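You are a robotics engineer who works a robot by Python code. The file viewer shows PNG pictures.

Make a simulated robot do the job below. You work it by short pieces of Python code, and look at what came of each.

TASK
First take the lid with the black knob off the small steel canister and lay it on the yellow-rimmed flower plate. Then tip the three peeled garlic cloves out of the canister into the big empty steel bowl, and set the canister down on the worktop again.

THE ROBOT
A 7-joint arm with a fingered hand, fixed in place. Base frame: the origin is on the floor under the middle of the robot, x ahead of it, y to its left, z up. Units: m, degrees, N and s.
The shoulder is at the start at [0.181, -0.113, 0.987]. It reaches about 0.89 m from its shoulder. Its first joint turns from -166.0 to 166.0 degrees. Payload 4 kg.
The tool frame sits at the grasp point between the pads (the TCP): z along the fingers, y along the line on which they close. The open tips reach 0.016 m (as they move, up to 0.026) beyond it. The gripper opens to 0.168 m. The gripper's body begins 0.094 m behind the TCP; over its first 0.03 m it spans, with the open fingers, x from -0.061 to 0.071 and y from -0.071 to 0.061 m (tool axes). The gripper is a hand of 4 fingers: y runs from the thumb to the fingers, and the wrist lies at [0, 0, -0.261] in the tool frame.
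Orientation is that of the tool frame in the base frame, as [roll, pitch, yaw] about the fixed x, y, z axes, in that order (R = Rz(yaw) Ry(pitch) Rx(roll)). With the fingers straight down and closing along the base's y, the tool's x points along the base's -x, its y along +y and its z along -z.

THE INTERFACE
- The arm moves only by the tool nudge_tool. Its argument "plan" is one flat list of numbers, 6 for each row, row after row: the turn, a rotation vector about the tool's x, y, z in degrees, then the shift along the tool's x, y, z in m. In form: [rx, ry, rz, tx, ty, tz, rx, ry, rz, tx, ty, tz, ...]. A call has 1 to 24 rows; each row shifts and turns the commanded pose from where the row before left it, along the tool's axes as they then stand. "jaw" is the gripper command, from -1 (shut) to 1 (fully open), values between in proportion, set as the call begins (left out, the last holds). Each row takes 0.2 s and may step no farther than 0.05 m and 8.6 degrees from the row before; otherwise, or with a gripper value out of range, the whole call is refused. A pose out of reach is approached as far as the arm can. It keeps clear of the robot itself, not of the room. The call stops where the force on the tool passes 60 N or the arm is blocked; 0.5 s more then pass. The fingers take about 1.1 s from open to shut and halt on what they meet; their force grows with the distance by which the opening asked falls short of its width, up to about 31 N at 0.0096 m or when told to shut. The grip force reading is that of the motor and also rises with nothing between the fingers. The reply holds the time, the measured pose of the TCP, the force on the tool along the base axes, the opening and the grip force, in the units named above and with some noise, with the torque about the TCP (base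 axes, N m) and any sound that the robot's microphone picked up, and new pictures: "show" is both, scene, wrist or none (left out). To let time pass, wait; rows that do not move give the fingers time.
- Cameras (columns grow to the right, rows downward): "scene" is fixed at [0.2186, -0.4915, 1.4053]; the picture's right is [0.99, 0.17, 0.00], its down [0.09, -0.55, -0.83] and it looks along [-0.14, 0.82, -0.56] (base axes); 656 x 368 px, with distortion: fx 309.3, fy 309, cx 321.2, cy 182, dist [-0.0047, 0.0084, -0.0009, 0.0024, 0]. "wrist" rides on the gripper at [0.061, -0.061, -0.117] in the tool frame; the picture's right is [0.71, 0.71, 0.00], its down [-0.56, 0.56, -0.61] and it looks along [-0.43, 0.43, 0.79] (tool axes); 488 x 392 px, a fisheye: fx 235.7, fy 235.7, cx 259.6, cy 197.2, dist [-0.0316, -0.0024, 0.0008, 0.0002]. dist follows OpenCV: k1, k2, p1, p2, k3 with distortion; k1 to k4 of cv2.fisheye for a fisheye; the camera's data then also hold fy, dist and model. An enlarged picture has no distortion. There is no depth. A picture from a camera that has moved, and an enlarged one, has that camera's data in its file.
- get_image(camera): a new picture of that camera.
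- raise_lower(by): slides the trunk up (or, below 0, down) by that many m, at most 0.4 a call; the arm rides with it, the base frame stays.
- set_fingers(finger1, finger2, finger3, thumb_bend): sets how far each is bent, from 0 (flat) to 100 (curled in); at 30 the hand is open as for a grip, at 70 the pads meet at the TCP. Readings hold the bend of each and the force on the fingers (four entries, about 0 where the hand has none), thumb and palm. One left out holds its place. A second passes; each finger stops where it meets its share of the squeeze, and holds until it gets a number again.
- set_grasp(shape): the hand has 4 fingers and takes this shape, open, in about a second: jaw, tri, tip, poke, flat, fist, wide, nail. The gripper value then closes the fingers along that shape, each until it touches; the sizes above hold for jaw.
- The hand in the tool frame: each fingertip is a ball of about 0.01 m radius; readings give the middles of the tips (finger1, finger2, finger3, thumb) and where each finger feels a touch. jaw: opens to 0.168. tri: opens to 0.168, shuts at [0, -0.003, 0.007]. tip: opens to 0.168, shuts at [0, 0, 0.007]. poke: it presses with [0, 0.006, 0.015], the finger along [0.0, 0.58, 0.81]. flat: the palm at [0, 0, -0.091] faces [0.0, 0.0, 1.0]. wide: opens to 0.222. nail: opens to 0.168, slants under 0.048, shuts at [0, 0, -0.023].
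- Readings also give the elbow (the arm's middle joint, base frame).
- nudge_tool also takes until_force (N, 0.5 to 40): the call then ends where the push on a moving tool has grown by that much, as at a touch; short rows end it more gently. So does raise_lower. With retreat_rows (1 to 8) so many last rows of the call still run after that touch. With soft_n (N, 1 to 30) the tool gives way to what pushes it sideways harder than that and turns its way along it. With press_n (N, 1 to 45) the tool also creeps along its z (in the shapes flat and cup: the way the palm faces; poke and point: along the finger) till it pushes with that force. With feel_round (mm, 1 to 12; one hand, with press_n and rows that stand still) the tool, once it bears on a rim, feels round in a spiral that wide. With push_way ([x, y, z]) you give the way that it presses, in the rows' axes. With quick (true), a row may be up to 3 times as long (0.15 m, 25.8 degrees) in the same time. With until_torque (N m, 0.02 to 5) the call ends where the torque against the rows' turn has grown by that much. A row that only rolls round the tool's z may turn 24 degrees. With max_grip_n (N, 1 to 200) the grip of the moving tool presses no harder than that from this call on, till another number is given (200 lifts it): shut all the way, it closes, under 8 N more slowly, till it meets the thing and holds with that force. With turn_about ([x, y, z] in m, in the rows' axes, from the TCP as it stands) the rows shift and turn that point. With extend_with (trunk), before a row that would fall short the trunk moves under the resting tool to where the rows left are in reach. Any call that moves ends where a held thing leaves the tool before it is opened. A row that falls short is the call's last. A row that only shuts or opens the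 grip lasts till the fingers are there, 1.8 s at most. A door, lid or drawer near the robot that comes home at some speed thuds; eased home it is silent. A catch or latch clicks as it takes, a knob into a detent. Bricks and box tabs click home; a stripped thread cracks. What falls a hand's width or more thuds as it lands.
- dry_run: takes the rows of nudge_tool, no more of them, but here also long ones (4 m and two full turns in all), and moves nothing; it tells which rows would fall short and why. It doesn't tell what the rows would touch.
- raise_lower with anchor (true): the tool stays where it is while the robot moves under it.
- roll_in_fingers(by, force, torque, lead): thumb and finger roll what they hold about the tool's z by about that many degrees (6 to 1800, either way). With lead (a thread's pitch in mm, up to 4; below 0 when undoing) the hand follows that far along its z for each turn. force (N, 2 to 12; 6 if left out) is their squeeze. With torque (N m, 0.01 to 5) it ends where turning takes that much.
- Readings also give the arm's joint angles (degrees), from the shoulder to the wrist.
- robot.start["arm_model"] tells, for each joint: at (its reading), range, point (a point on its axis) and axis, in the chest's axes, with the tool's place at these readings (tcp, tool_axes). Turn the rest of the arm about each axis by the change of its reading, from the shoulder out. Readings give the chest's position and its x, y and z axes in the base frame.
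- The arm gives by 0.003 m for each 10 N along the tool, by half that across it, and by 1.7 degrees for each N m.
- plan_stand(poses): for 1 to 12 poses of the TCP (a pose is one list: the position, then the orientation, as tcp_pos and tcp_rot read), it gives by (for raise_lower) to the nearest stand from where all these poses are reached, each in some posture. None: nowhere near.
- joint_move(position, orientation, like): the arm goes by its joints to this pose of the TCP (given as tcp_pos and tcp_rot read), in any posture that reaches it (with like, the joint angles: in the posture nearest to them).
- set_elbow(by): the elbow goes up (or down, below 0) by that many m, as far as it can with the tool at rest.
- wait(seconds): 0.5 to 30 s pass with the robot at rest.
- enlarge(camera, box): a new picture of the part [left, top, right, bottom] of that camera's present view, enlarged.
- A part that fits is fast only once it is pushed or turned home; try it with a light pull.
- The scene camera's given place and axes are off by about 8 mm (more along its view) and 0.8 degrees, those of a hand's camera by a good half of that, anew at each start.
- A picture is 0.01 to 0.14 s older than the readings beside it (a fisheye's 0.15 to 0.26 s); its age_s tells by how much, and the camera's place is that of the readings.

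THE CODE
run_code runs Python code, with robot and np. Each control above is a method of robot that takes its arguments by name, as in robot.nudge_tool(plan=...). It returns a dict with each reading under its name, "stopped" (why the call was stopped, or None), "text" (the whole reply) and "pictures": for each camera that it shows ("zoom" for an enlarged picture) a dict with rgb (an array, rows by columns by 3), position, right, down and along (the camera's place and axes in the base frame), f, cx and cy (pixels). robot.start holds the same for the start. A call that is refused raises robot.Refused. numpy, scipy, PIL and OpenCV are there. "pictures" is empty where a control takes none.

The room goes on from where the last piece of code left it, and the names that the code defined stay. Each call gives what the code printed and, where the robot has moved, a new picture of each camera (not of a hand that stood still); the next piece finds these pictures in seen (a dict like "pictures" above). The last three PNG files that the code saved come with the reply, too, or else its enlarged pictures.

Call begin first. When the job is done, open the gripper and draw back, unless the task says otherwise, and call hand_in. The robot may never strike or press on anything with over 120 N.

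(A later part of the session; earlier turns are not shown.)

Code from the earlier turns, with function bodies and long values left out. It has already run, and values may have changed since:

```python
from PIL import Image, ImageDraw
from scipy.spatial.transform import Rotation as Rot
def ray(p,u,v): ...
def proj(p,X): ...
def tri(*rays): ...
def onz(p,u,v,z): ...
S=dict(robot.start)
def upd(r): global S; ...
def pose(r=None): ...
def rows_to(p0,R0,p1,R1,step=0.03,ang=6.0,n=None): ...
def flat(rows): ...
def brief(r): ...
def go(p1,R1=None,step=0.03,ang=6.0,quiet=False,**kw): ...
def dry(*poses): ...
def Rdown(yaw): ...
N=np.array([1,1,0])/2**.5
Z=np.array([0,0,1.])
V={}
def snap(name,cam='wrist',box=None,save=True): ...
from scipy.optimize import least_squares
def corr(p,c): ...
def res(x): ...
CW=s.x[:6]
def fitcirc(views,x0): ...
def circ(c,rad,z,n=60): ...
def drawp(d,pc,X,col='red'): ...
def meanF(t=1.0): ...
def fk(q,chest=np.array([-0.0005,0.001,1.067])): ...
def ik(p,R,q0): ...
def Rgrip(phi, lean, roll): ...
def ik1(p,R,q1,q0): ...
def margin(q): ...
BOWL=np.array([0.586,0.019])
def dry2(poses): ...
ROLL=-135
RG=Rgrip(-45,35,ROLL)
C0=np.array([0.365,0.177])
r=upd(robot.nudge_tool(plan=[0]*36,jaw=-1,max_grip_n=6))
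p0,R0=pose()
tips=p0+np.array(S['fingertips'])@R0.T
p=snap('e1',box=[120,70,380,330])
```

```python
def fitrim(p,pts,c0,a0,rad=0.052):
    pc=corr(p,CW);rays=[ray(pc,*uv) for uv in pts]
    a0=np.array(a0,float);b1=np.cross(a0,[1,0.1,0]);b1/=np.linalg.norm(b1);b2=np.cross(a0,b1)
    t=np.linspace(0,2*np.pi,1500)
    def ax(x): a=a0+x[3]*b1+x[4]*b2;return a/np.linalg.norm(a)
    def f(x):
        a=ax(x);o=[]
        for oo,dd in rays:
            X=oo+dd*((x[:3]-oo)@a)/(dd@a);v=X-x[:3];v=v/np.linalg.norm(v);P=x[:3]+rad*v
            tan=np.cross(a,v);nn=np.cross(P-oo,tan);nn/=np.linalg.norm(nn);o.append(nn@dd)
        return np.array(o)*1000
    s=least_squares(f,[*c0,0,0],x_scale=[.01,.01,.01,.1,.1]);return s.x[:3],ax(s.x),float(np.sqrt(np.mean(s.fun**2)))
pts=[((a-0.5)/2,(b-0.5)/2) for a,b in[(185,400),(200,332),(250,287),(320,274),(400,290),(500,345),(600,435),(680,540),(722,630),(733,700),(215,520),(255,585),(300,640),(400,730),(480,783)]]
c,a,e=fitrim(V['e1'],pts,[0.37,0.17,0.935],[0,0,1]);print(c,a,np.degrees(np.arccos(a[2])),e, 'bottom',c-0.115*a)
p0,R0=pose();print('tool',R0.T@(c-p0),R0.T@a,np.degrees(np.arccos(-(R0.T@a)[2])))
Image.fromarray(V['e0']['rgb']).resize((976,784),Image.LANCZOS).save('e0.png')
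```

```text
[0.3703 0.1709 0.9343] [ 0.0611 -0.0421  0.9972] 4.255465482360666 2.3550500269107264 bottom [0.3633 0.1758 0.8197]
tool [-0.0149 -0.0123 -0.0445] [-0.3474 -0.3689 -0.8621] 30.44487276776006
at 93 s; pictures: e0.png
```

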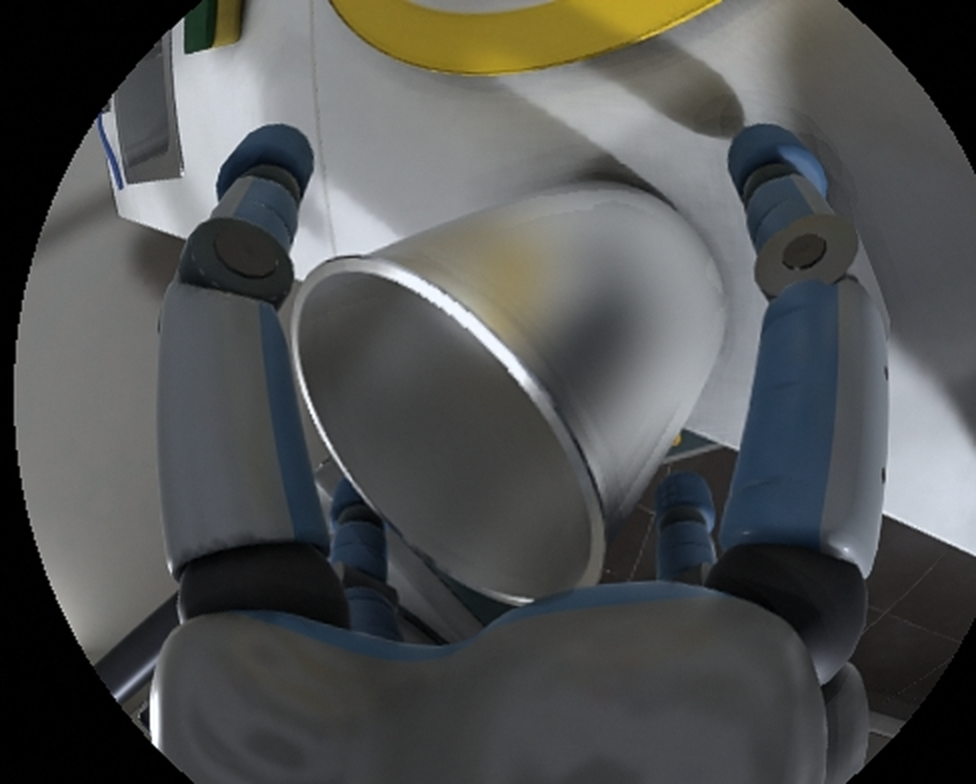

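```python
r=upd(robot.nudge_tool(plan=[0]*18,jaw=-1,max_grip_n=9));print(r['finger forces'],r['moment'],r['touch'])
p0,R0=pose()
go(p0+[0,0,0.015],R0,step=0.003)
r=meanF(1.5);print(r['text'])
p=snap('e2',box=[120,70,380,330],save=False)
Image.fromarray(p['rgb']).resize((976,976),Image.LANCZOS).save('e2.png')
snap('s4',cam='scene',box=[385,150,505,260])
```

```text
[4.1, 3.3, 2.4, 0.1, 1.9, 0.0] [-0.02, -0.03, -0.01] [[0.0481, 0.0011, 0.0084], [-0.0012, 0.0455, 0.0079], [-0.0484, -0.0011, 0.0063], [0.001, -0.0528, 0.0034]]
t 96.4 pos [0.3644, 0.1774, 0.9012] rot [-153.6, 23.6, 5.9] F [0.1, -0.1, -1.7] M [0.0, -0.02, 0.01] w 0.0967 gf 9.2 stop None
   q [29.4, -49.5, 17.6, 125.1, -45.6, 43.6, 140.4] elbow [0.3096, -0.043, 1.3079] ff [3.9, 2.9, 2.3, 0.0, 1.8, 0.0] chestz 1.0642
clock: 97.9
tcp_pos: [0.3643, 0.1775, 0.9012]
tcp_rot: [-153.6, 23.6, 5.9]
contact_force: [-0.3, 0.4, -1.2]
mean force: [0.12, -0.08, -1.4]
moment: [0.0, 0.0, 0.03]
grip_width: 0.0968
grip_force: 9.4
shape: jaw
bend: [48.0, 50.0, 47.0, 46.0]
finger forces: [3.6, 2.5, 2.3, 0.1, 1.8, 0.1]
fingertips: [[0.0553, -0.0002, 0.0062], [-0.0001, 0.0526, 0.0055], [-0.0579, -0.0003, 0.0069], [0.0003, -0.0602, 0.0068]]
touch: [[0.0472, 0.001, 0.0078], [-0.0005, 0.0457, 0.0083], [-0.0499, -0.0009, 0.0066], [0.0009, -0.0531, 0.0035]]
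joint angles: [29.4, -49.5, 17.6, 125.1, -45.6, 43.5, 140.3]
elbow: [0.3096, -0.043, 1.3079]
trunk travel left (down, up): [-0.549, 0.041]
chest position: [0.0002, 0.0002, 1.0642]
chest axes: [[1.0, 0.0, -0.0001], [0.0, 1.0, -0.0001], [0.0001, 0.0001, 1.0]]
at 98 s; pictures: scene, wrist, e2.png, s4.png
```

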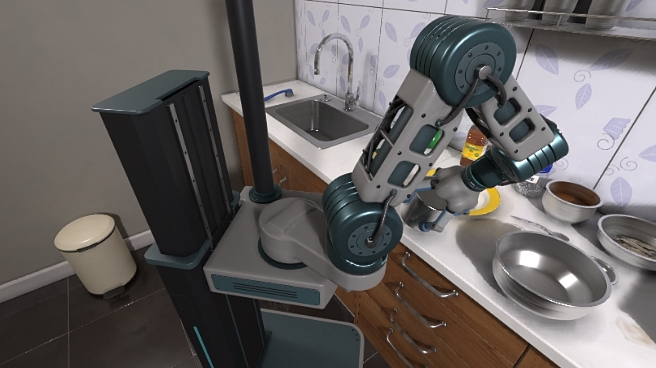

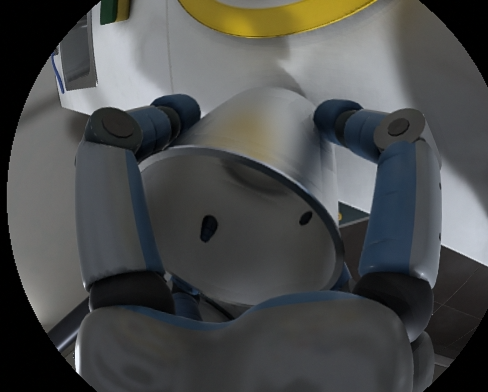

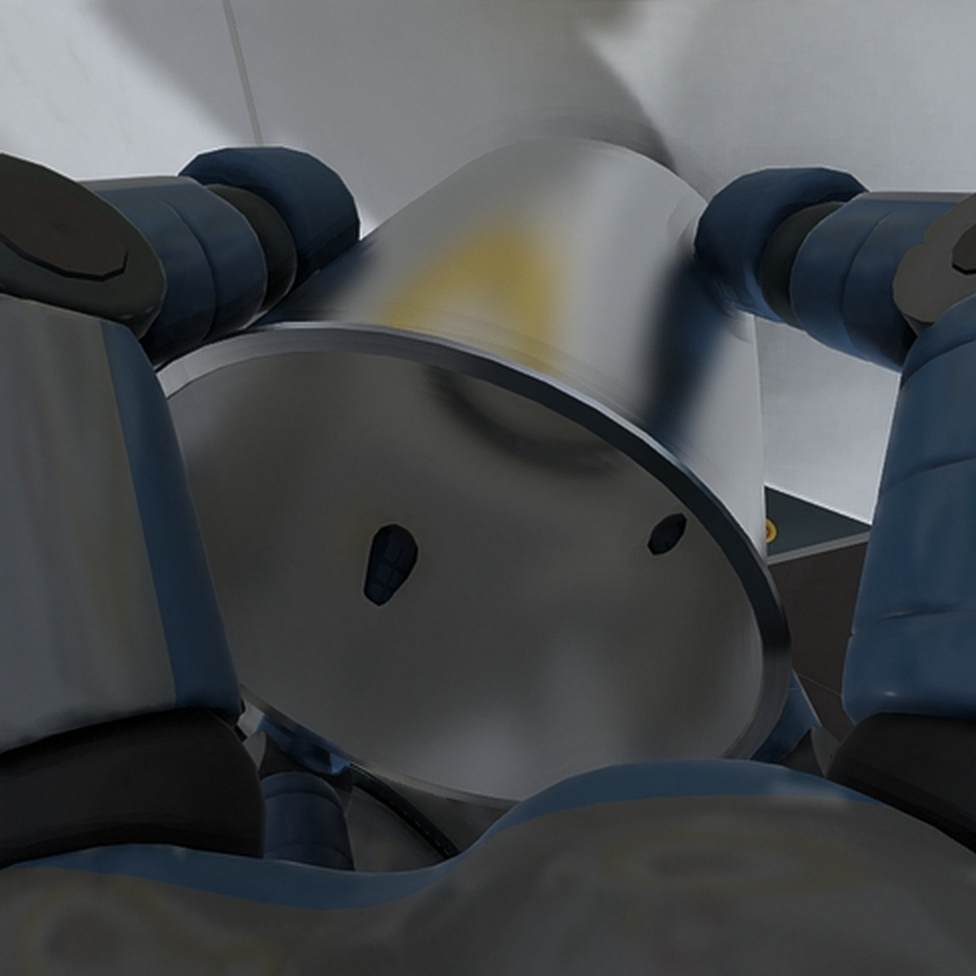

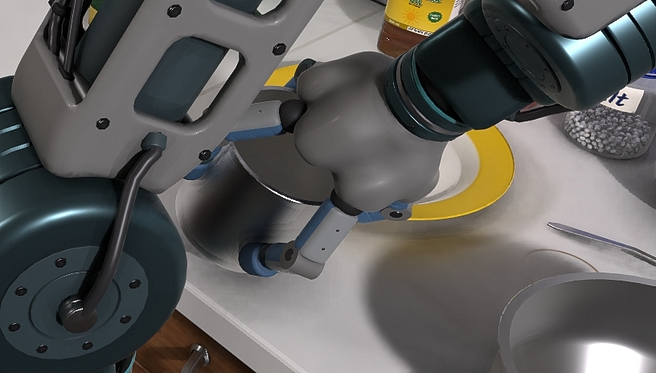

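```python
pts=[((a-0.5)/2,(b-0.5)/2) for a,b in[(160,372),(220,338),(300,322),(400,328),(500,351),(600,398),(700,478),(765,560),(791,645),(780,710),(752,757),(250,706),(300,742),(380,778),(480,806)]]
c,a,e=fitrim(V['e2'],pts,[0.38,0.16,0.945],[0.2,-0.2,0.96]);print(c,a,np.degrees(np.arccos(a[2])),e, 'bottom',c-0.115*a)
p0,R0=pose();ct=R0.T@(c-p0);at=R0.T@a;print('tool',ct,at,np.degrees(np.arccos(-at[2])))
for t in S['touch']:
    v=np.array(t)-ct;print(v@at,np.linalg.norm(v-(v@at)*at))
```

```text
[0.3752 0.1649 0.9571] [ 0.2603 -0.2604  0.9298] 21.60320088613407 1.5592959562918778 bottom [0.3453 0.1949 0.8502]
tool [-0.0136 -0.0123 -0.0554] [-0.1595 -0.1642 -0.9734] 13.232474986594678
-0.07339188852325577 0.04979825218060312
-0.07360829654542418 0.046580975272590926
-0.05642313561982823 0.04589415094120987
-0.05293896671397509 0.050440067443634044
at 98 s; pictures: none, as the robot has not moved
```

```python
go([*C0,0.912],Rgrip(-45,13,ROLL),ang=3,step=0.005)
r=upd(robot.nudge_tool(plan=[0]*30,jaw=-1,max_grip_n=16));print(r['text'])
p=snap('e3',box=[120,70,380,330],save=False)
Image.fromarray(p['rgb']).resize((976,976),Image.LANCZOS).save('e3.png')
for php in (15,25):
    u=np.array([np.cos(np.radians(php)),np.sin(np.radians(php))]);B=BOWL+0.02*u
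    path=[([*C0,1.0],Rgrip(-45,13,ROLL)),([0.42,0.13,1.04],Rgrip(-30,5,ROLL)),([*B,1.05],Rgrip(php,-10,ROLL))]
    path+=[([*B,1.05],Rgrip(php,l,ROLL)) for l in(-30,-45,-55,-65,-75,-85,-95,-105,-110,-115,-120,-125,-130)]
    print(php);r=dry2(path)
```

```text
t 100.0 pos [0.3654, 0.1764, 0.9124] rot [-170.9, 9.4, 0.6] F [-0.2, 0.6, -1.5] M [-0.02, -0.01, 0.0] w 0.0965 gf 8.8 stop None
   q [22.0, -62.4, 1.0, 130.5, -19.7, 48.0, 145.3] elbow [0.2482, -0.0344, 1.3263] ff [3.5, 2.2, 2.7, 0.0, 1.6, 0.0] chestz 1.0642
clock: 101.6
tcp_pos: [0.3654, 0.1764, 0.9129]
tcp_rot: [-170.9, 9.4, 0.6]
contact_force: [0.6, 0.2, -0.9]
mean force: [0.0, -0.09, -1.33]
moment: [0.02, 0.02, 0.03]
grip_width: 0.0939
grip_force: 16.1
shape: jaw
bend: [49.0, 50.0, 47.0, 47.0]
finger forces: [9.4, 7.8, 9.4, 0.0, 8.3, 0.0]
fingertips: [[0.0539, -0.0001, 0.0065], [0.0003, 0.0516, 0.006], [-0.0568, -0.0001, 0.0068], [-0.0002, -0.0596, 0.0069]]
touch: [[0.0471, 0.0019, 0.0076], [-0.0007, 0.0446, 0.0073], [-0.0498, -0.0007, 0.0055], [0.0013, -0.0518, 0.0051]]
joint angles: [22.0, -62.4, 0.9, 130.5, -19.8, 48.1, 145.3]
elbow: [0.2482, -0.0344, 1.3263]
joints allow a turn about the tool's z of: [30.0, -320.0]
trunk travel left (down, up): [-0.549, 0.041]
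chest position: [0.0002, 0.0002, 1.0642]
chest axes: [[1.0, 0.0, -0.0001], [0.0, 1.0, -0.0001], [0.0001, 0.0001, 1.0]]
15
every row is in reach
fingertips at the last pose, as now bent (base frame): [[0.577, 0.058, 1.083], [0.596, -0.015, 1.082], [0.646, -0.005, 1.023], [0.625, 0.074, 1.022]]
25
every row is in reach
fingertips at the last pose, as now bent (base frame): [[0.57, 0.056, 1.083], [0.602, -0.012, 1.081], [0.649, 0.006, 1.023], [0.615, 0.081, 1.022]]
at 102 s; pictures: scene, wrist, e3.png
```

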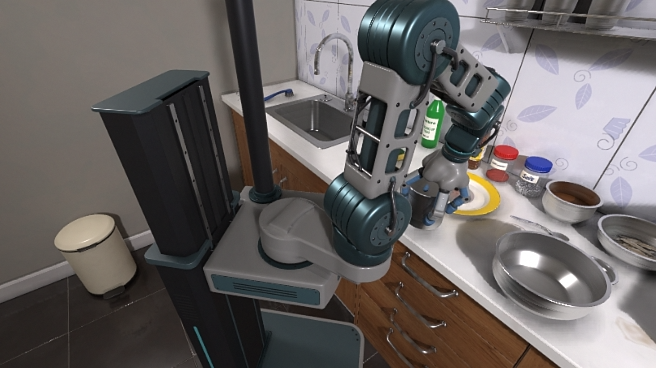

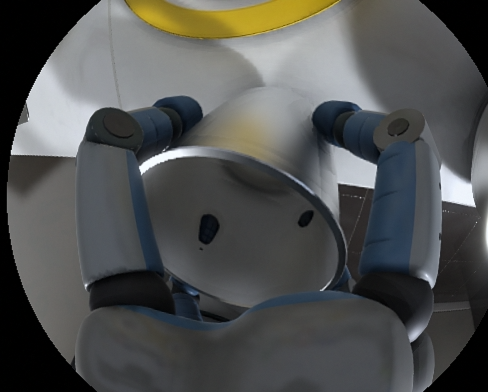

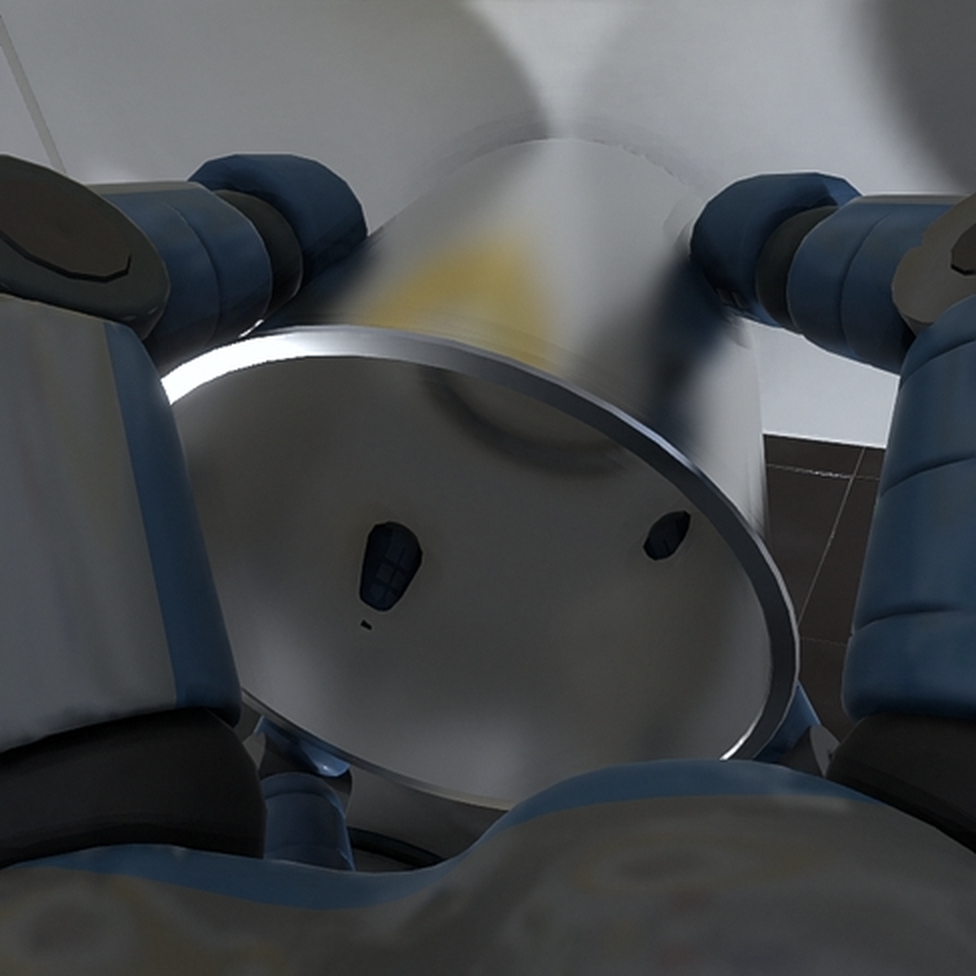

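```python
PHP=18
U=np.array([np.cos(np.radians(PHP)),np.sin(np.radians(PHP)),0])
def pourpose(L,z,off=0.035):
    hz=0.044*np.sin(np.radians(L))+0.069*np.cos(np.radians(L))
    p=np.array([*BOWL,z])+(off+hz)*U
    return p,Rgrip(PHP,-L,ROLL)
go([*C0,1.0],Rgrip(-45,13,ROLL),step=0.012)
go([0.42,0.13,1.04],Rgrip(-30,5,ROLL),step=0.015,ang=4)
go([0.60,0.025,1.05],Rgrip(PHP,-10,ROLL),step=0.018,ang=4)
print(pourpose(62,1.035)[0])
go(*pourpose(62,1.035),step=0.015,ang=4)
snap('s6',cam='scene',box=[470,150,656,330])
```

```text
t 103.7 pos [0.3655, 0.1789, 0.999] rot [-170.9, 9.3, 0.6] F [-0.2, -0.8, -1.4] M [-0.02, -0.01, 0.04] w 0.0936 gf 15.8 stop None
   q [23.5, -61.7, -5.3, 118.7, -31.9, 64.9, 157.5] elbow [0.2213, -0.0591, 1.3282] ff [9.5, 7.8, 9.3, 0.0, 8.3, 0.0] chestz 1.0646
t 105.5 pos [0.4196, 0.1284, 1.0388] rot [-176.2, 3.1, 15.3] F [0.1, 0.6, -1.5] M [0.0, 0.0, 0.01] w 0.0936 gf 16.1 stop None
   q [25.9, -60.2, -5.1, 108.4, -21.5, 77.6, 130.1] elbow [0.2205, -0.0649, 1.3294] ff [9.5, 7.7, 9.3, 0.0, 8.5, 0.0] chestz 1.0646
t 108.6 pos [0.5999, 0.0255, 1.0519] rot [172.8, -6.8, 63.3] F [0.3, 0.0, -1.5] M [0.0, 0.02, 0.0] w 0.0932 gf 15.9 stop None
   q [33.7, -49.9, 11.3, 87.1, -0.2, 71.8, 43.4] elbow [0.2826, -0.0646, 1.3129] ff [9.2, 7.9, 9.1, 0.0, 9.3, 0.0] chestz 1.0646
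[0.687  0.0518 1.035 ]
t 112.1 pos [0.6863, 0.0519, 1.0349] rot [126.7, -38.7, 82.8] F [0.8, -0.5, -1.3] M [0.01, 0.01, 0.0] w 0.0932 gf 15.9 stop None
   q [48.5, -68.5, 9.0, 122.2, 1.9, -13.4, 46.4] elbow [0.2415, -0.0995, 1.3175] ff [9.1, 7.9, 9.2, 0.1, 9.3, 0.0] chestz 1.0645
at 112 s; pictures: scene, wrist, s6.png
```

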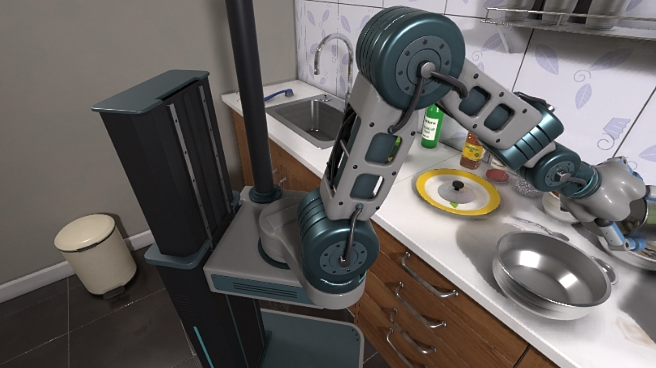

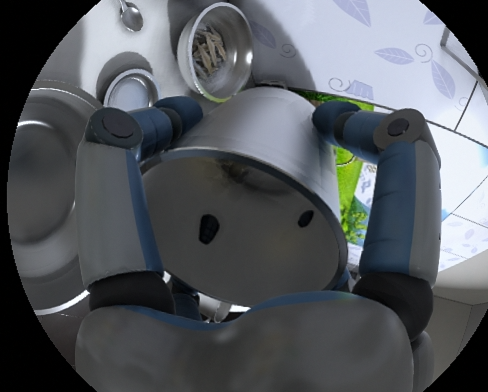

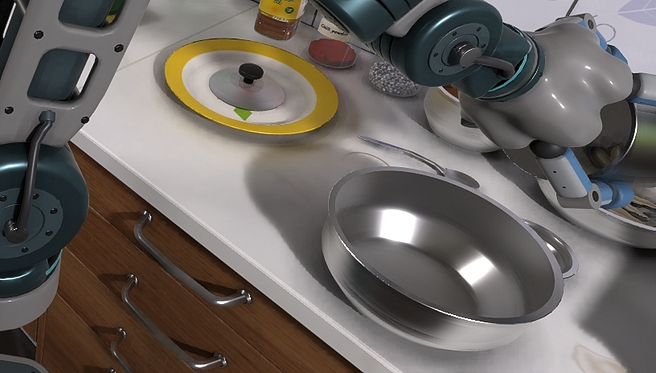

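```python
go(*pourpose(77,1.02),step=0.01,ang=3)
p=snap('f0',save=False);pc=corr(p,CW)
im=Image.fromarray(p['rgb']).resize((976,784),Image.LANCZOS);d=ImageDraw.Draw(im)
for uu,vv in proj(pc,circ(BOWL,0.0972,0.906,120))*2+0.5: d.ellipse([uu-1,vv-1,uu+1,vv+1],fill='red')
im.save('f0.png')
p0,R0=pose();cc=p0+R0@ct;aa=R0@at;dn=-Z+aa*aa[2];dn/=np.linalg.norm(dn);print('lip',cc+0.05*dn,'tilt',np.degrees(np.arccos(aa[2])),aa)
snap('s6',cam='scene',box=[490,170,656,330])
```

```text
t 113.7 pos [0.6752, 0.0482, 1.0202] rot [108.6, -43.4, 95.4] F [-0.2, -1.3, -1.6] M [0.04, 0.01, 0.03] w 0.0932 gf 16.1 stop None
   q [51.4, -72.4, 16.5, 132.3, 3.6, -45.5, 48.2] elbow [0.2662, -0.0937, 1.3075] ff [9.1, 7.9, 9.3, 0.1, 9.4, 0.0] chestz 1.0645
lip [0.6202 0.0289 0.9652] tilt 89.83135992230416 [-0.9497 -0.3131  0.0029]
at 114 s; pictures: scene, wrist, f0.png, s6.png
```

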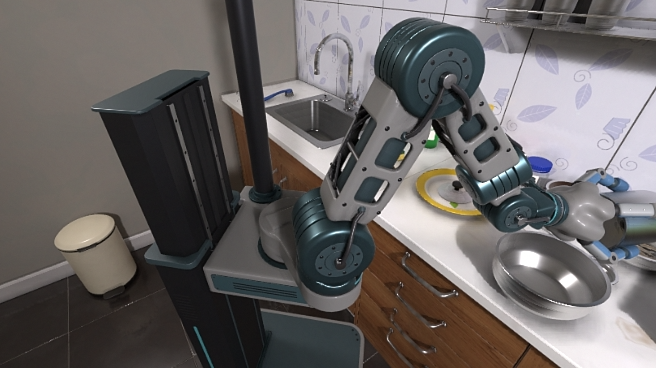

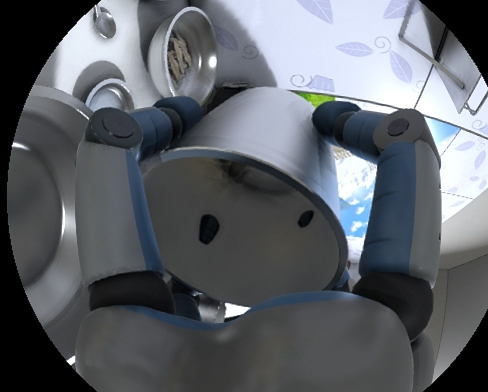

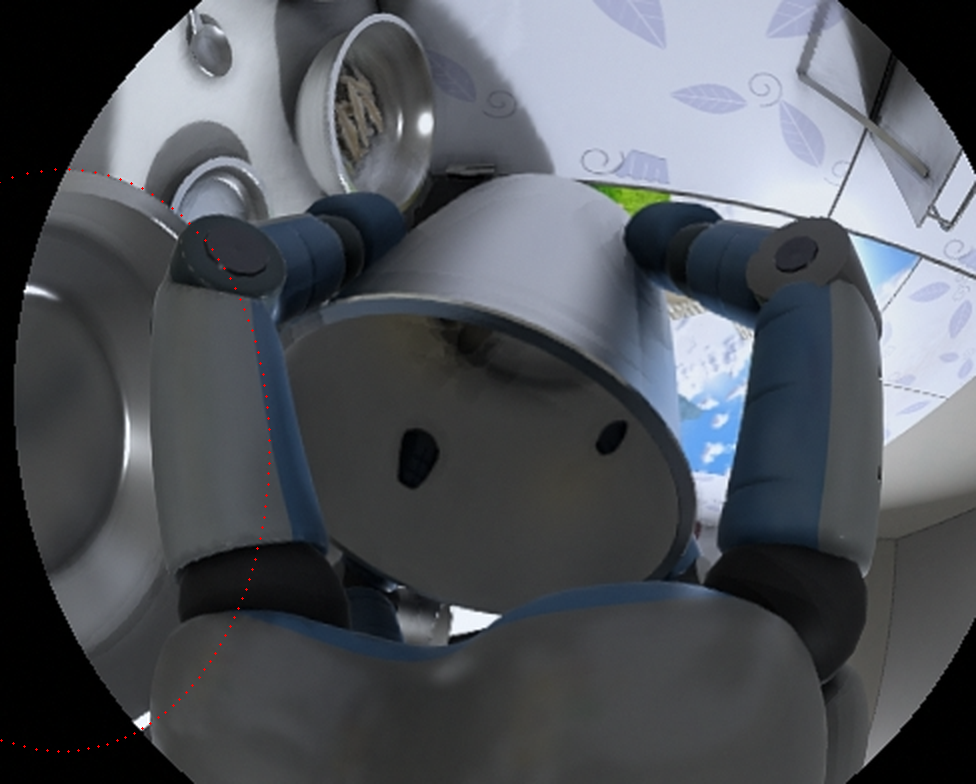

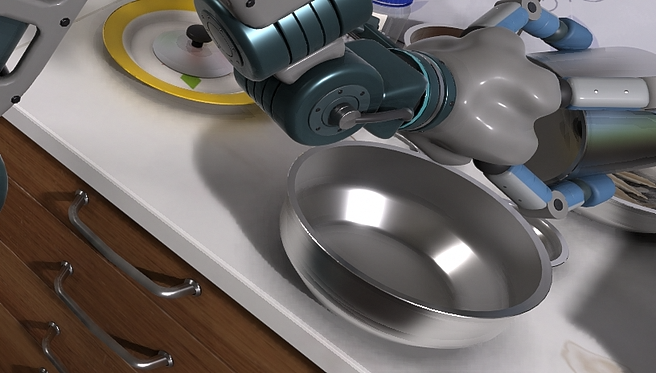

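```python
for L,z in((85,1.012),(91,1.012),(97,1.015)):
    r=go(*pourpose(L,z,0.03),step=0.005,ang=1.5)
    if r['stopped']:break
    print([l for l in r['text'].split('\n') if 'sound' in l or 'hear' in l])
r=meanF(1.0);print(r['text'])
snap('s6',cam='scene',box=[490,170,656,330])
snap('f1',box=[120,120,340,330])
```

```text
t 115.4 pos [0.6606, 0.046, 1.0107] rot [96.7, -44.9, 103.4] F [-0.3, 0.1, -1.4] M [-0.02, 0.04, -0.04] w 0.0932 gf 16.2 stop None
   q [50.7, -75.4, 23.9, 137.2, 16.1, -65.4, 60.4] elbow [0.2922, -0.0711, 1.29] ff [9.3, 7.6, 9.6, 0.0, 9.2, 0.0] chestz 1.0632
[]
t 116.8 pos [0.6569, 0.0397, 1.0129] rot [89.2, -44.7, 108.6] F [-0.5, -0.5, -0.8] M [0.0, 0.01, 0.0] w 0.0932 gf 15.8 stop None
   q [62.9, -93.2, 32.9, 129.3, 36.7, -69.0, 79.4] elbow [0.2843, -0.0595, 1.2571] ff [9.0, 7.4, 9.2, 0.1, 9.2, 0.0] chestz 1.0563
[]
t 118.4 pos [0.6486, 0.0403, 1.0145] rot [79.7, -44.9, 115.0] F [0.3, -0.9, -1.9] M [0.02, 0.04, 0.0] w 0.0931 gf 16.0 stop None
   q [82.2, -112.2, 44.8, 114.2, 42.7, -71.9, 85.0] elbow [0.2665, -0.0575, 1.2164] ff [9.0, 7.6, 9.6, 0.0, 9.3, 0.0] chestz 1.0563
[]
clock: 119.4
tcp_pos: [0.6486, 0.0401, 1.0145]
tcp_rot: [79.7, -44.9, 114.9]
contact_force: [-0.7, 0.0, -1.8]
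mean force: [-0.1, -0.2, -1.32]
moment: [-0.01, 0.03, -0.01]
grip_width: 0.0931
grip_force: 15.8
shape: jaw
bend: [49.0, 50.0, 48.0, 46.0]
finger forces: [9.0, 7.1, 9.4, 0.1, 9.1, 0.0]
fingertips: [[0.0526, 0.0001, 0.0074], [0.0003, 0.0516, 0.006], [-0.0567, -0.0001, 0.0057], [-0.0002, -0.0571, 0.0063]]
touch: [[0.0475, 0.0013, 0.0069], [-0.001, 0.0455, 0.0066], [-0.0497, -0.0015, 0.0043], [0.0018, -0.052, 0.0045]]
joint angles: [82.1, -112.1, 44.8, 114.3, 42.7, -71.9, 85.0]
elbow: [0.2662, -0.0608, 1.2181]
trunk travel left (down, up): [-0.541, 0.049]
chest position: [-0.0003, 0.0003, 1.0563]
chest axes: [[1.0, 0.0, -0.0001], [0.0, 1.0, 0.0], [0.0001, 0.0, 1.0]]
at 119 s; pictures: scene, wrist, s6.png, f1.png
```

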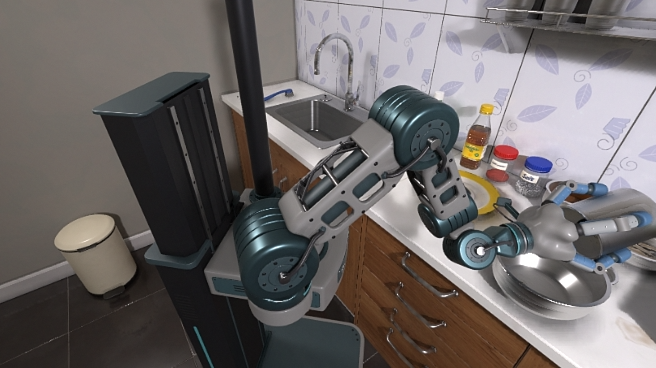

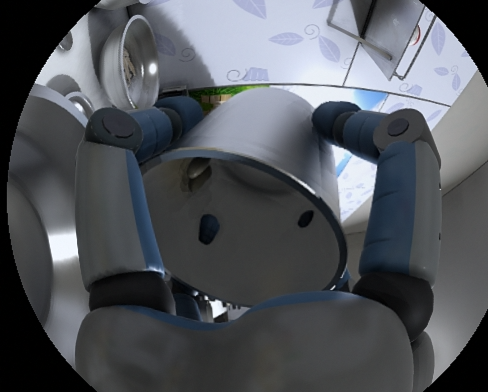

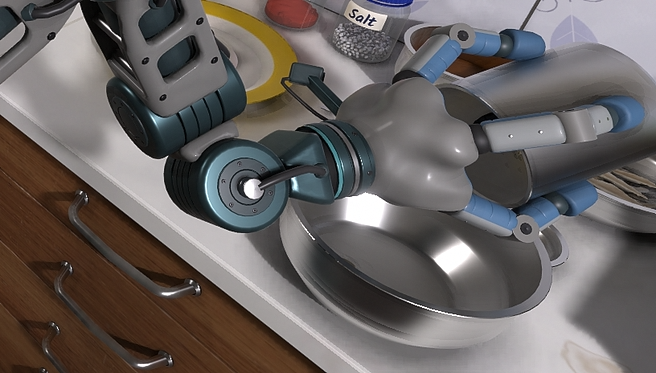

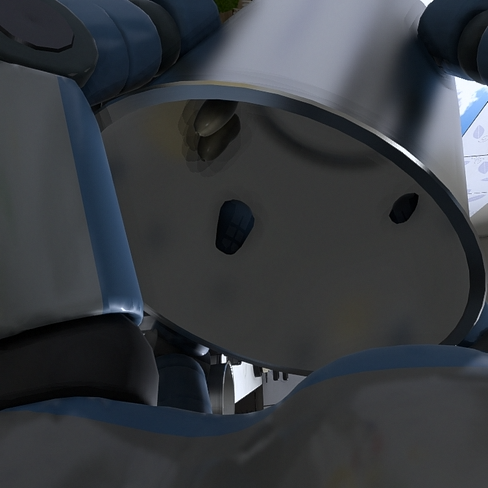

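```python
print(fk(S['joint angles'],np.array(S['chest position']))[2])
for L,z in((102,1.02),(107,1.028)):
    r=go(*pourpose(L,z,0.03),step=0.005,ang=1.5)
    if r['stopped']:break
    print([l for l in r['text'].split('\n') if 'sound' in l or 'hear' in l])
r=meanF(1.5);print(r['text'])
print(fk(S['joint angles'],np.array(S['chest position']))[2])
snap('s6',cam='scene',box=[490,170,656,330])
snap('f1',box=[120,120,340,330])
```

```text
[[ 0.0597  0.0003  0.8966]
 [ 0.0826 -0.1641  0.9766]
 [ 0.0826 -0.1641  1.0564]
 [ 0.2647 -0.059   1.2172]
 [ 0.3591 -0.0045  1.0324]
 [ 0.4015 -0.0387  0.981 ]
 [ 0.4676 -0.0175  0.9897]]
t 120.8 pos [0.6414, 0.036, 1.0193] rot [73.2, -44.0, 119.8] F [-0.5, -0.5, -1.7] M [0.0, 0.04, -0.03] w 0.0931 gf 15.6 stop None
   q [90.6, -118.5, 50.0, 107.6, 43.7, -75.9, 85.9] elbow [0.2527, -0.0586, 1.1965] ff [9.0, 7.2, 9.4, 0.0, 9.3, 0.1] chestz 1.0563
['heard: thud']
t 122.2 pos [0.6354, 0.0343, 1.0299] rot [66.5, -42.1, 124.5] F [-0.8, 0.6, -0.6] M [-0.02, -0.02, 0.02] w 0.0931 gf 16.2 stop None
   q [99.2, -125.3, 55.2, 99.6, 44.1, -79.1, 85.8] elbow [0.2415, -0.0617, 1.1761] ff [8.9, 7.3, 9.6, 0.1, 9.1, 0.0] chestz 1.0563
['heard: thud']
clock: 123.7
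tcp_pos: [0.6355, 0.0342, 1.0298]
tcp_rot: [66.6, -42.1, 124.5]
contact_force: [0.8, -0.3, -2.0]
mean force: [-0.05, 0.06, -1.05]
moment: [0.0, 0.01, 0.02]
grip_width: 0.0931
grip_force: 16.2
shape: jaw
bend: [49.0, 50.0, 48.0, 46.0]
finger forces: [9.0, 7.1, 9.6, 0.1, 9.2, 0.1]
fingertips: [[0.0526, 0.0001, 0.0074], [0.0003, 0.0516, 0.006], [-0.0569, -0.0004, 0.0068], [-0.0002, -0.0571, 0.0063]]
touch: [[0.0464, 0.0011, 0.0083], [-0.0009, 0.0449, 0.0068], [-0.0502, -0.0009, 0.0059], [0.001, -0.0514, 0.0047]]
joint angles: [99.2, -125.2, 55.1, 99.7, 44.1, -79.1, 85.8]
elbow: [0.2415, -0.0617, 1.1761]
trunk travel left (down, up): [-0.541, 0.049]
chest position: [-0.0003, 0.0003, 1.0563]
chest axes: [[1.0, 0.0, -0.0001], [0.0, 1.0, 0.0], [0.0001, 0.0, 1.0]]
[[ 0.0597  0.0003  0.8966]
 [ 0.0332 -0.1636  0.9766]
 [ 0.0332 -0.1636  1.0564]
 [ 0.245  -0.0603  1.177 ]
 [ 0.3552 -0.0066  1.0009]
 [ 0.3986 -0.0434  0.9522]
 [ 0.4622 -0.0226  0.9728]]
at 124 s; pictures: scene, wrist, s6.png, f1.png
```

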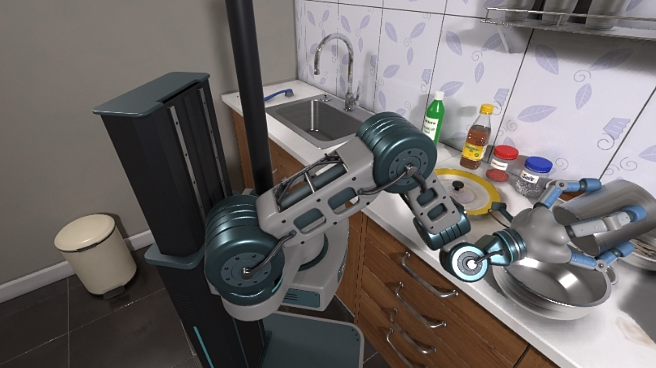

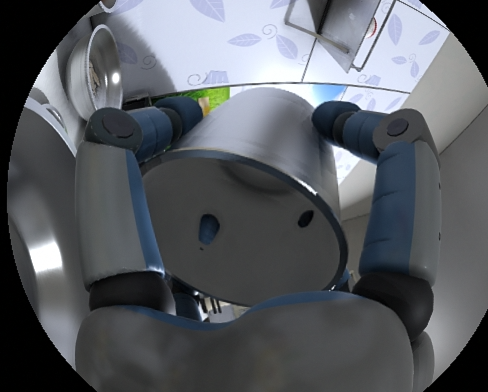

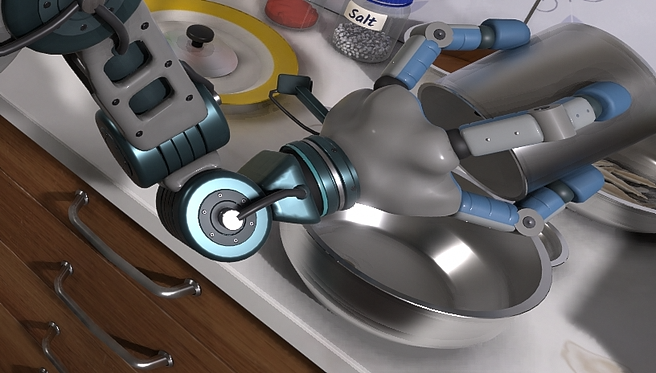

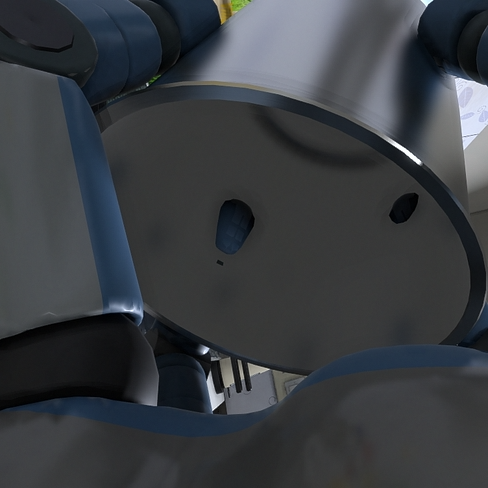

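```python
def snd(r): print([l for l in r['text'].split('\n') if 'hear' in l])
r=go(*pourpose(111,1.042,0.03),step=0.005,ang=1.5);snd(r)
r=meanF(1.0);snd(r)
r=go(*pourpose(97,1.04,0.03),step=0.005,ang=2.5);snd(r)
r=go(*pourpose(77,1.05,0.03),step=0.008,ang=3);snd(r)
r=go([0.66,0.045,1.06],Rgrip(PHP,-40,ROLL),step=0.008,ang=4);snd(r)
snap('s6',cam='scene',box=[490,210,626,330])
snap('f1',box=[0,60,200,300])
```

```text
t 124.8 pos [0.6301, 0.034, 1.0409] rot [61.5, -41.5, 127.8] F [0.2, -0.3, -1.7] M [0.02, 0.03, 0.0] w 0.093 gf 15.8 stop None
   q [105.4, -130.1, 57.7, 94.6, 43.4, -80.9, 85.8] elbow [0.2317, -0.0587, 1.1637] ff [8.9, 7.6, 10.1, 0.0, 9.8, 0.0] chestz 1.0563
[]
[]
t 127.6 pos [0.6472, 0.0393, 1.0405] rot [80.2, -44.7, 114.6] F [1.1, -0.1, -1.6] M [-0.05, 0.0, 0.01] w 0.093 gf 16.3 stop None
   q [76.9, -107.5, 37.3, 120.3, 40.7, -70.2, 82.5] elbow [0.2594, -0.0659, 1.2426] ff [8.7, 7.3, 10.3, 0.0, 9.6, 0.0] chestz 1.0563
[]
t 129.5 pos [0.6705, 0.0468, 1.0504] rot [108.0, -43.6, 95.7] F [0.0, -0.1, -1.1] M [-0.02, 0.0, -0.01] w 0.093 gf 16.0 stop None
   q [55.8, -77.6, 11.7, 129.6, 4.4, -38.3, 48.4] elbow [0.2353, -0.1015, 1.3107] ff [8.3, 7.2, 10.3, 0.1, 9.3, 0.0] chestz 1.0597
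[]
t 132.1 pos [0.6603, 0.0445, 1.0583] rot [149.0, -26.8, 70.8] F [0.4, 0.9, -2.0] M [0.02, 0.01, -0.03] w 0.093 gf 15.5 stop None
   q [45.6, -64.9, 5.3, 103.6, 1.2, 31.1, 45.1] elbow [0.2322, -0.1017, 1.3178] ff [8.3, 7.0, 10.2, 0.0, 9.2, 0.0] chestz 1.0598
[]
at 132 s; pictures: scene, wrist, s6.png, f1.png
```

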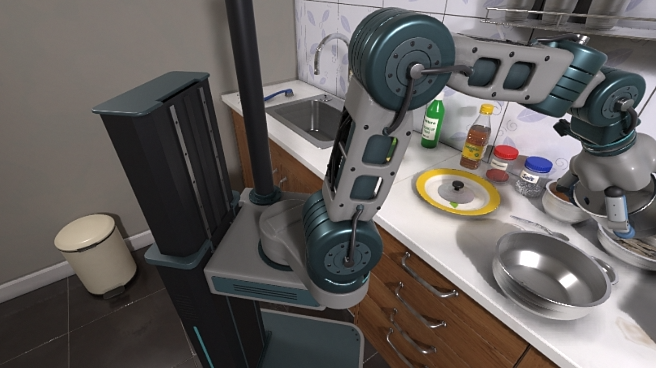

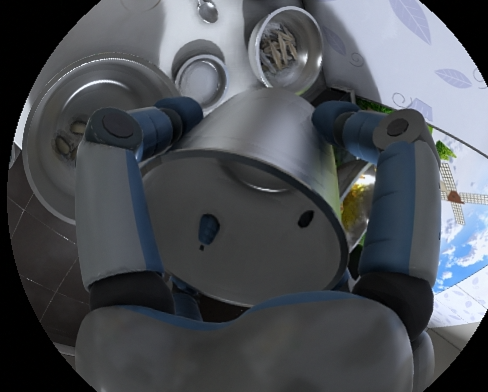

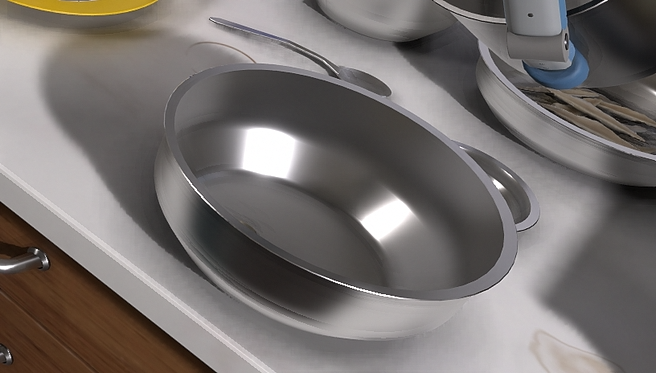

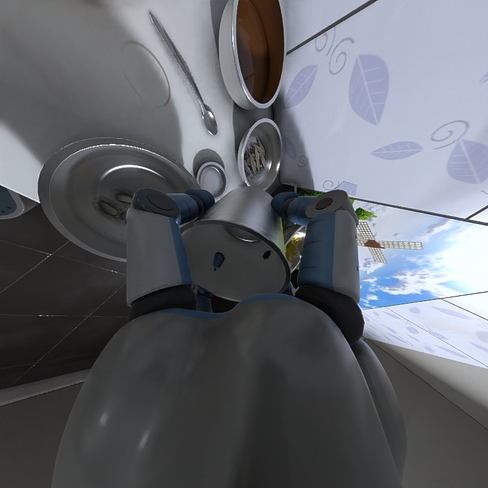

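```python
go([0.60,0.025,1.05],Rgrip(PHP,-10,ROLL),step=0.015,ang=4)
go([0.42,0.13,1.04],Rgrip(-30,5,ROLL),step=0.018,ang=4)
go([*C0,1.0],Rgrip(-45,13,ROLL),step=0.015,ang=4)
go([*C0,0.905],Rgrip(-45,13,ROLL),step=0.012)
p=snap('e4',box=[120,70,380,330],save=False)
Image.fromarray(p['rgb']).resize((976,976),Image.LANCZOS).save('e4.png')
```

```text
t 134.2 pos [0.5996, 0.0264, 1.0501] rot [173.3, -7.1, 63.1] F [0.0, -0.5, -1.7] M [0.0, -0.03, 0.0] w 0.0927 gf 15.6 stop None
   q [36.9, -53.5, 12.7, 85.9, -1.4, 71.6, 45.2] elbow [0.2806, -0.0731, 1.3159] ff [8.5, 7.2, 10.1, 0.1, 9.0, 0.0] chestz 1.0673
t 137.6 pos [0.4196, 0.1291, 1.0402] rot [-176.7, 3.4, 15.3] F [0.2, -1.4, -1.3] M [-0.01, -0.03, 0.02] w 0.0931 gf 15.9 stop None
   q [25.7, -60.5, -4.7, 108.2, -20.4, 77.8, 129.5] elbow [0.2181, -0.0638, 1.3314] ff [8.1, 7.7, 10.1, 0.0, 9.5, 0.1] chestz 1.0673
t 139.3 pos [0.3659, 0.1768, 1.0007] rot [-170.7, 9.1, 0.8] F [-0.5, -0.4, -2.1] M [0.04, -0.01, 0.03] w 0.0931 gf 16.1 stop None
   q [26.3, -65.2, -3.8, 117.2, -31.3, 64.7, 157.4] elbow [0.2234, -0.0621, 1.3312] ff [8.2, 7.4, 10.0, 0.0, 9.4, 0.1] chestz 1.0678
t 141.5 pos [0.3641, 0.1777, 0.9035] rot [-170.7, 9.1, 0.9] F [-0.6, -0.3, -1.9] M [0.03, -0.02, -0.01] w 0.093 gf 15.7 stop None
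   q [26.1, -68.0, 4.5, 128.7, -18.7, 45.9, 145.4] elbow [0.2499, -0.034, 1.3258] ff [8.3, 7.3, 10.1, 0.1, 9.4, 0.0] chestz 1.0678
at 141 s; pictures: scene, wrist, e4.png
```

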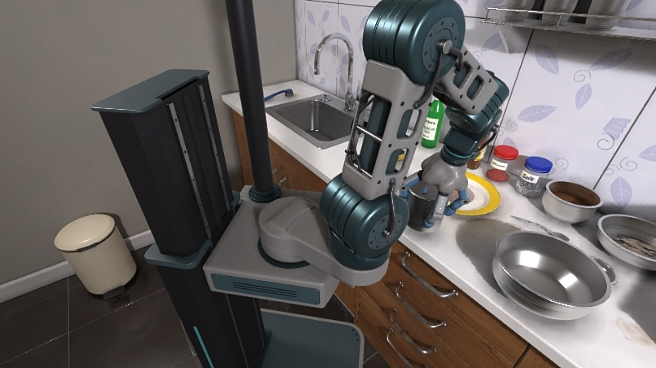

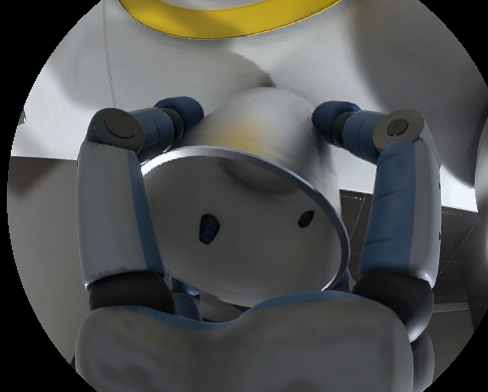

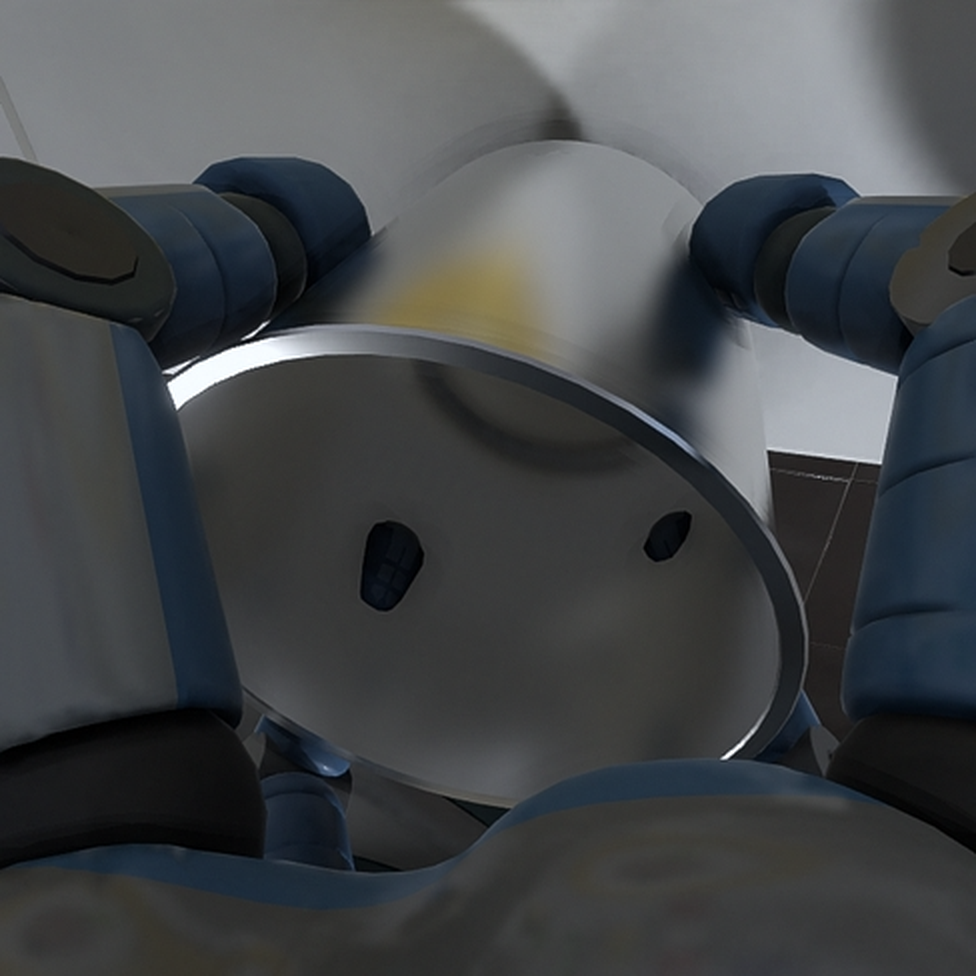

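```python
pts=[((a-0.5)/2,(b-0.5)/2) for a,b in[(168,381),(230,343),(300,326),(400,327),(500,346),(600,386),(700,456),(775,546),(808,640),(797,705),(756,757),(250,700),(300,739),(380,777),(480,804)]]
c,a,e=fitrim(V['e4'],pts,[0.365,0.177,0.96],[0,0,1]);print(c,a,np.degrees(np.arccos(a[2])),e,'bottom',c-0.115*a)
p0,R0=pose();ct=R0.T@(c-p0);at=R0.T@a;print('tool',ct,at,np.degrees(np.arccos(-at[2])))
ax=np.cross(a,Z);RS=Rot.from_rotvec(ax).as_matrix()@R0
bt=ct-0.115*at
tgt=np.array([*(C0+0.004*N[:2]),0.818])-RS@bt;print(tgt)
go(tgt+[0,0,0.015],RS,step=0.005,ang=2)
go(tgt+[0,0,-0.012],RS,step=0.002,until_force=3)
r=meanF();print(r['text'])
snap('s4',cam='scene',box=[385,150,505,260])
```

```text
[0.3628 0.1794 0.9605] [ 0.0067 -0.01    0.9999] 0.6914749080549236 1.5660919234579591 bottom [0.362  0.1805 0.8455]
tool [-0.0103 -0.0107 -0.055 ] [-0.1517 -0.1497 -0.977 ] 12.305796083915247
[0.3695 0.1776 0.8761]
t 142.6 pos [0.3692, 0.177, 0.8907] rot [-171.2, 8.6, 0.4] F [-0.4, 0.6, -1.2] M [0.0, -0.01, 0.02] w 0.0931 gf 15.6 stop None
   q [25.8, -67.8, 6.5, 129.2, -17.0, 43.5, 144.2] elbow [0.2569, -0.0245, 1.3247] ff [8.3, 8.0, 9.9, 0.0, 9.5, 0.0] chestz 1.0678
t 145.1 pos [0.3701, 0.1786, 0.8783] rot [-171.2, 8.6, 0.8] F [0.2, 0.3, -0.7] M [0.0, -0.01, 0.01] w 0.093 gf 15.9 stop stopped in row 10: the force on the tool changed by as much as was asked; the commanded pose now lies on the row's line, as far along as the tool got
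   q [25.4, -67.8, 8.5, 130.1, -16.2, 40.9, 142.9] elbow [0.266, -0.0184, 1.3221] ff [8.8, 7.3, 9.7, 0.0, 9.1, 0.0] chestz 1.0678
clock: 146.1
tcp_pos: [0.3703, 0.1781, 0.8782]
tcp_rot: [-171.1, 8.7, 0.9]
contact_force: [0.7, 0.4, 0.0]
mean force: [-0.42, 0.21, -1.02]
moment: [-0.03, 0.01, -0.02]
grip_width: 0.093
grip_force: 16.1
shape: jaw
bend: [49.0, 50.0, 48.0, 47.0]
finger forces: [9.0, 7.2, 10.1, 0.1, 9.3, 0.1]
fingertips: [[0.0526, 0.0001, 0.0074], [0.0006, 0.0512, 0.007], [-0.0558, -0.0001, 0.0064], [-0.0001, -0.0575, 0.0068]]
touch: [[0.0456, 0.0008, 0.0086], [-0.0013, 0.0446, 0.0064], [-0.05, -0.0015, 0.0061], [0.0019, -0.0506, 0.0062]]
joint angles: [25.5, -67.8, 8.5, 130.1, -16.3, 40.8, 142.7]
elbow: [0.2624, -0.0223, 1.32]
trunk travel left (down, up): [-0.552, 0.038]
chest position: [-0.0016, 0.0005, 1.0678]
chest axes: [[1.0, 0.0, 0.0], [0.0, 1.0, -0.0001], [0.0, 0.0001, 1.0]]
at 146 s; pictures: scene, wrist, s4.png
```

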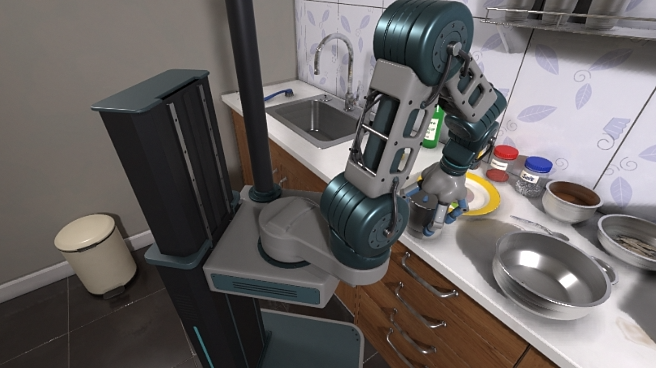

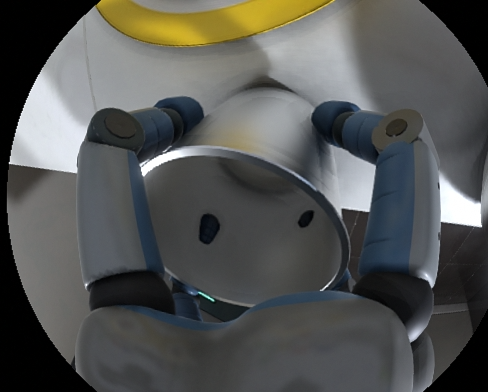

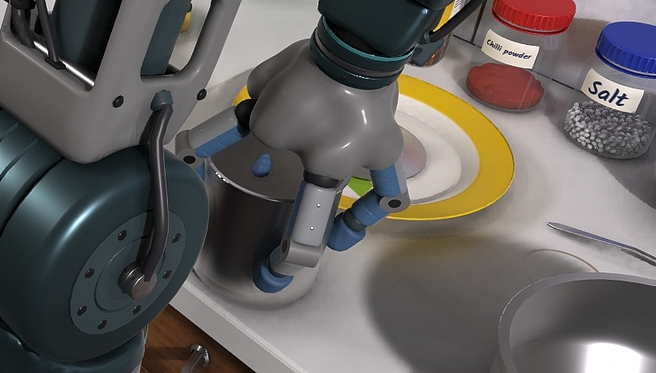

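```python
p0,R0=pose()
upd(robot.nudge_tool(plan=[0,0,0,*(R0.T@[0,0,-0.001])]))
r=meanF();print(r['mean force'],r['tcp_pos'])
r=upd(robot.nudge_tool(plan=[0]*12,jaw=0.35));brief(r);snd(r)
r=upd(robot.nudge_tool(plan=[0]*12,jaw=1));brief(r);snd(r)
p0,R0=pose()
r=go([p0[0],p0[1],0.99],R0,step=0.006,until_force=3)
snap('s4',cam='scene',box=[385,150,505,260])
```

```text
[-0.29, 0.53, 2.72] [0.3703, 0.1781, 0.8778]
t 149.0 pos [0.3704, 0.1771, 0.8773] rot [-171.3, 8.6, 1.0] F [0.4, -0.3, -0.1] M [0.01, 0.01, 0.01] w 0.1155 gf 0.1 stop None
   q [25.5, -67.7, 8.6, 130.2, -16.2, 40.6, 142.7] elbow [0.2646, -0.0205, 1.321] ff [0.0, 0.0, 0.0, 0.0, 0.0, 0.1] chestz 1.0678
[]
t 150.0 pos [0.3704, 0.1772, 0.8774] rot [-171.3, 8.6, 1.0] F [1.2, -0.6, 0.4] M [-0.01, -0.01, -0.02] w 0.1674 gf 0.1 stop None
   q [25.5, -67.7, 8.6, 130.2, -16.2, 40.6, 142.7] elbow [0.2646, -0.0205, 1.321] ff [0.1, 0.0, 0.1, 0.0, 0.1, 0.1] chestz 1.0678
[]
t 155.0 pos [0.3696, 0.1787, 0.9891] rot [-171.3, 8.5, 1.0] F [-0.7, -0.3, -0.4] M [-0.01, 0.03, -0.01] w 0.1673 gf 0.1 stop None
   q [23.9, -63.1, -4.3, 119.8, -27.6, 62.9, 153.9] elbow [0.2257, -0.0597, 1.3346] ff [0.0, 0.1, 0.0, 0.0, 0.0, 0.0] chestz 1.0678
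at 155 s; pictures: scene, wrist, s4.png
```

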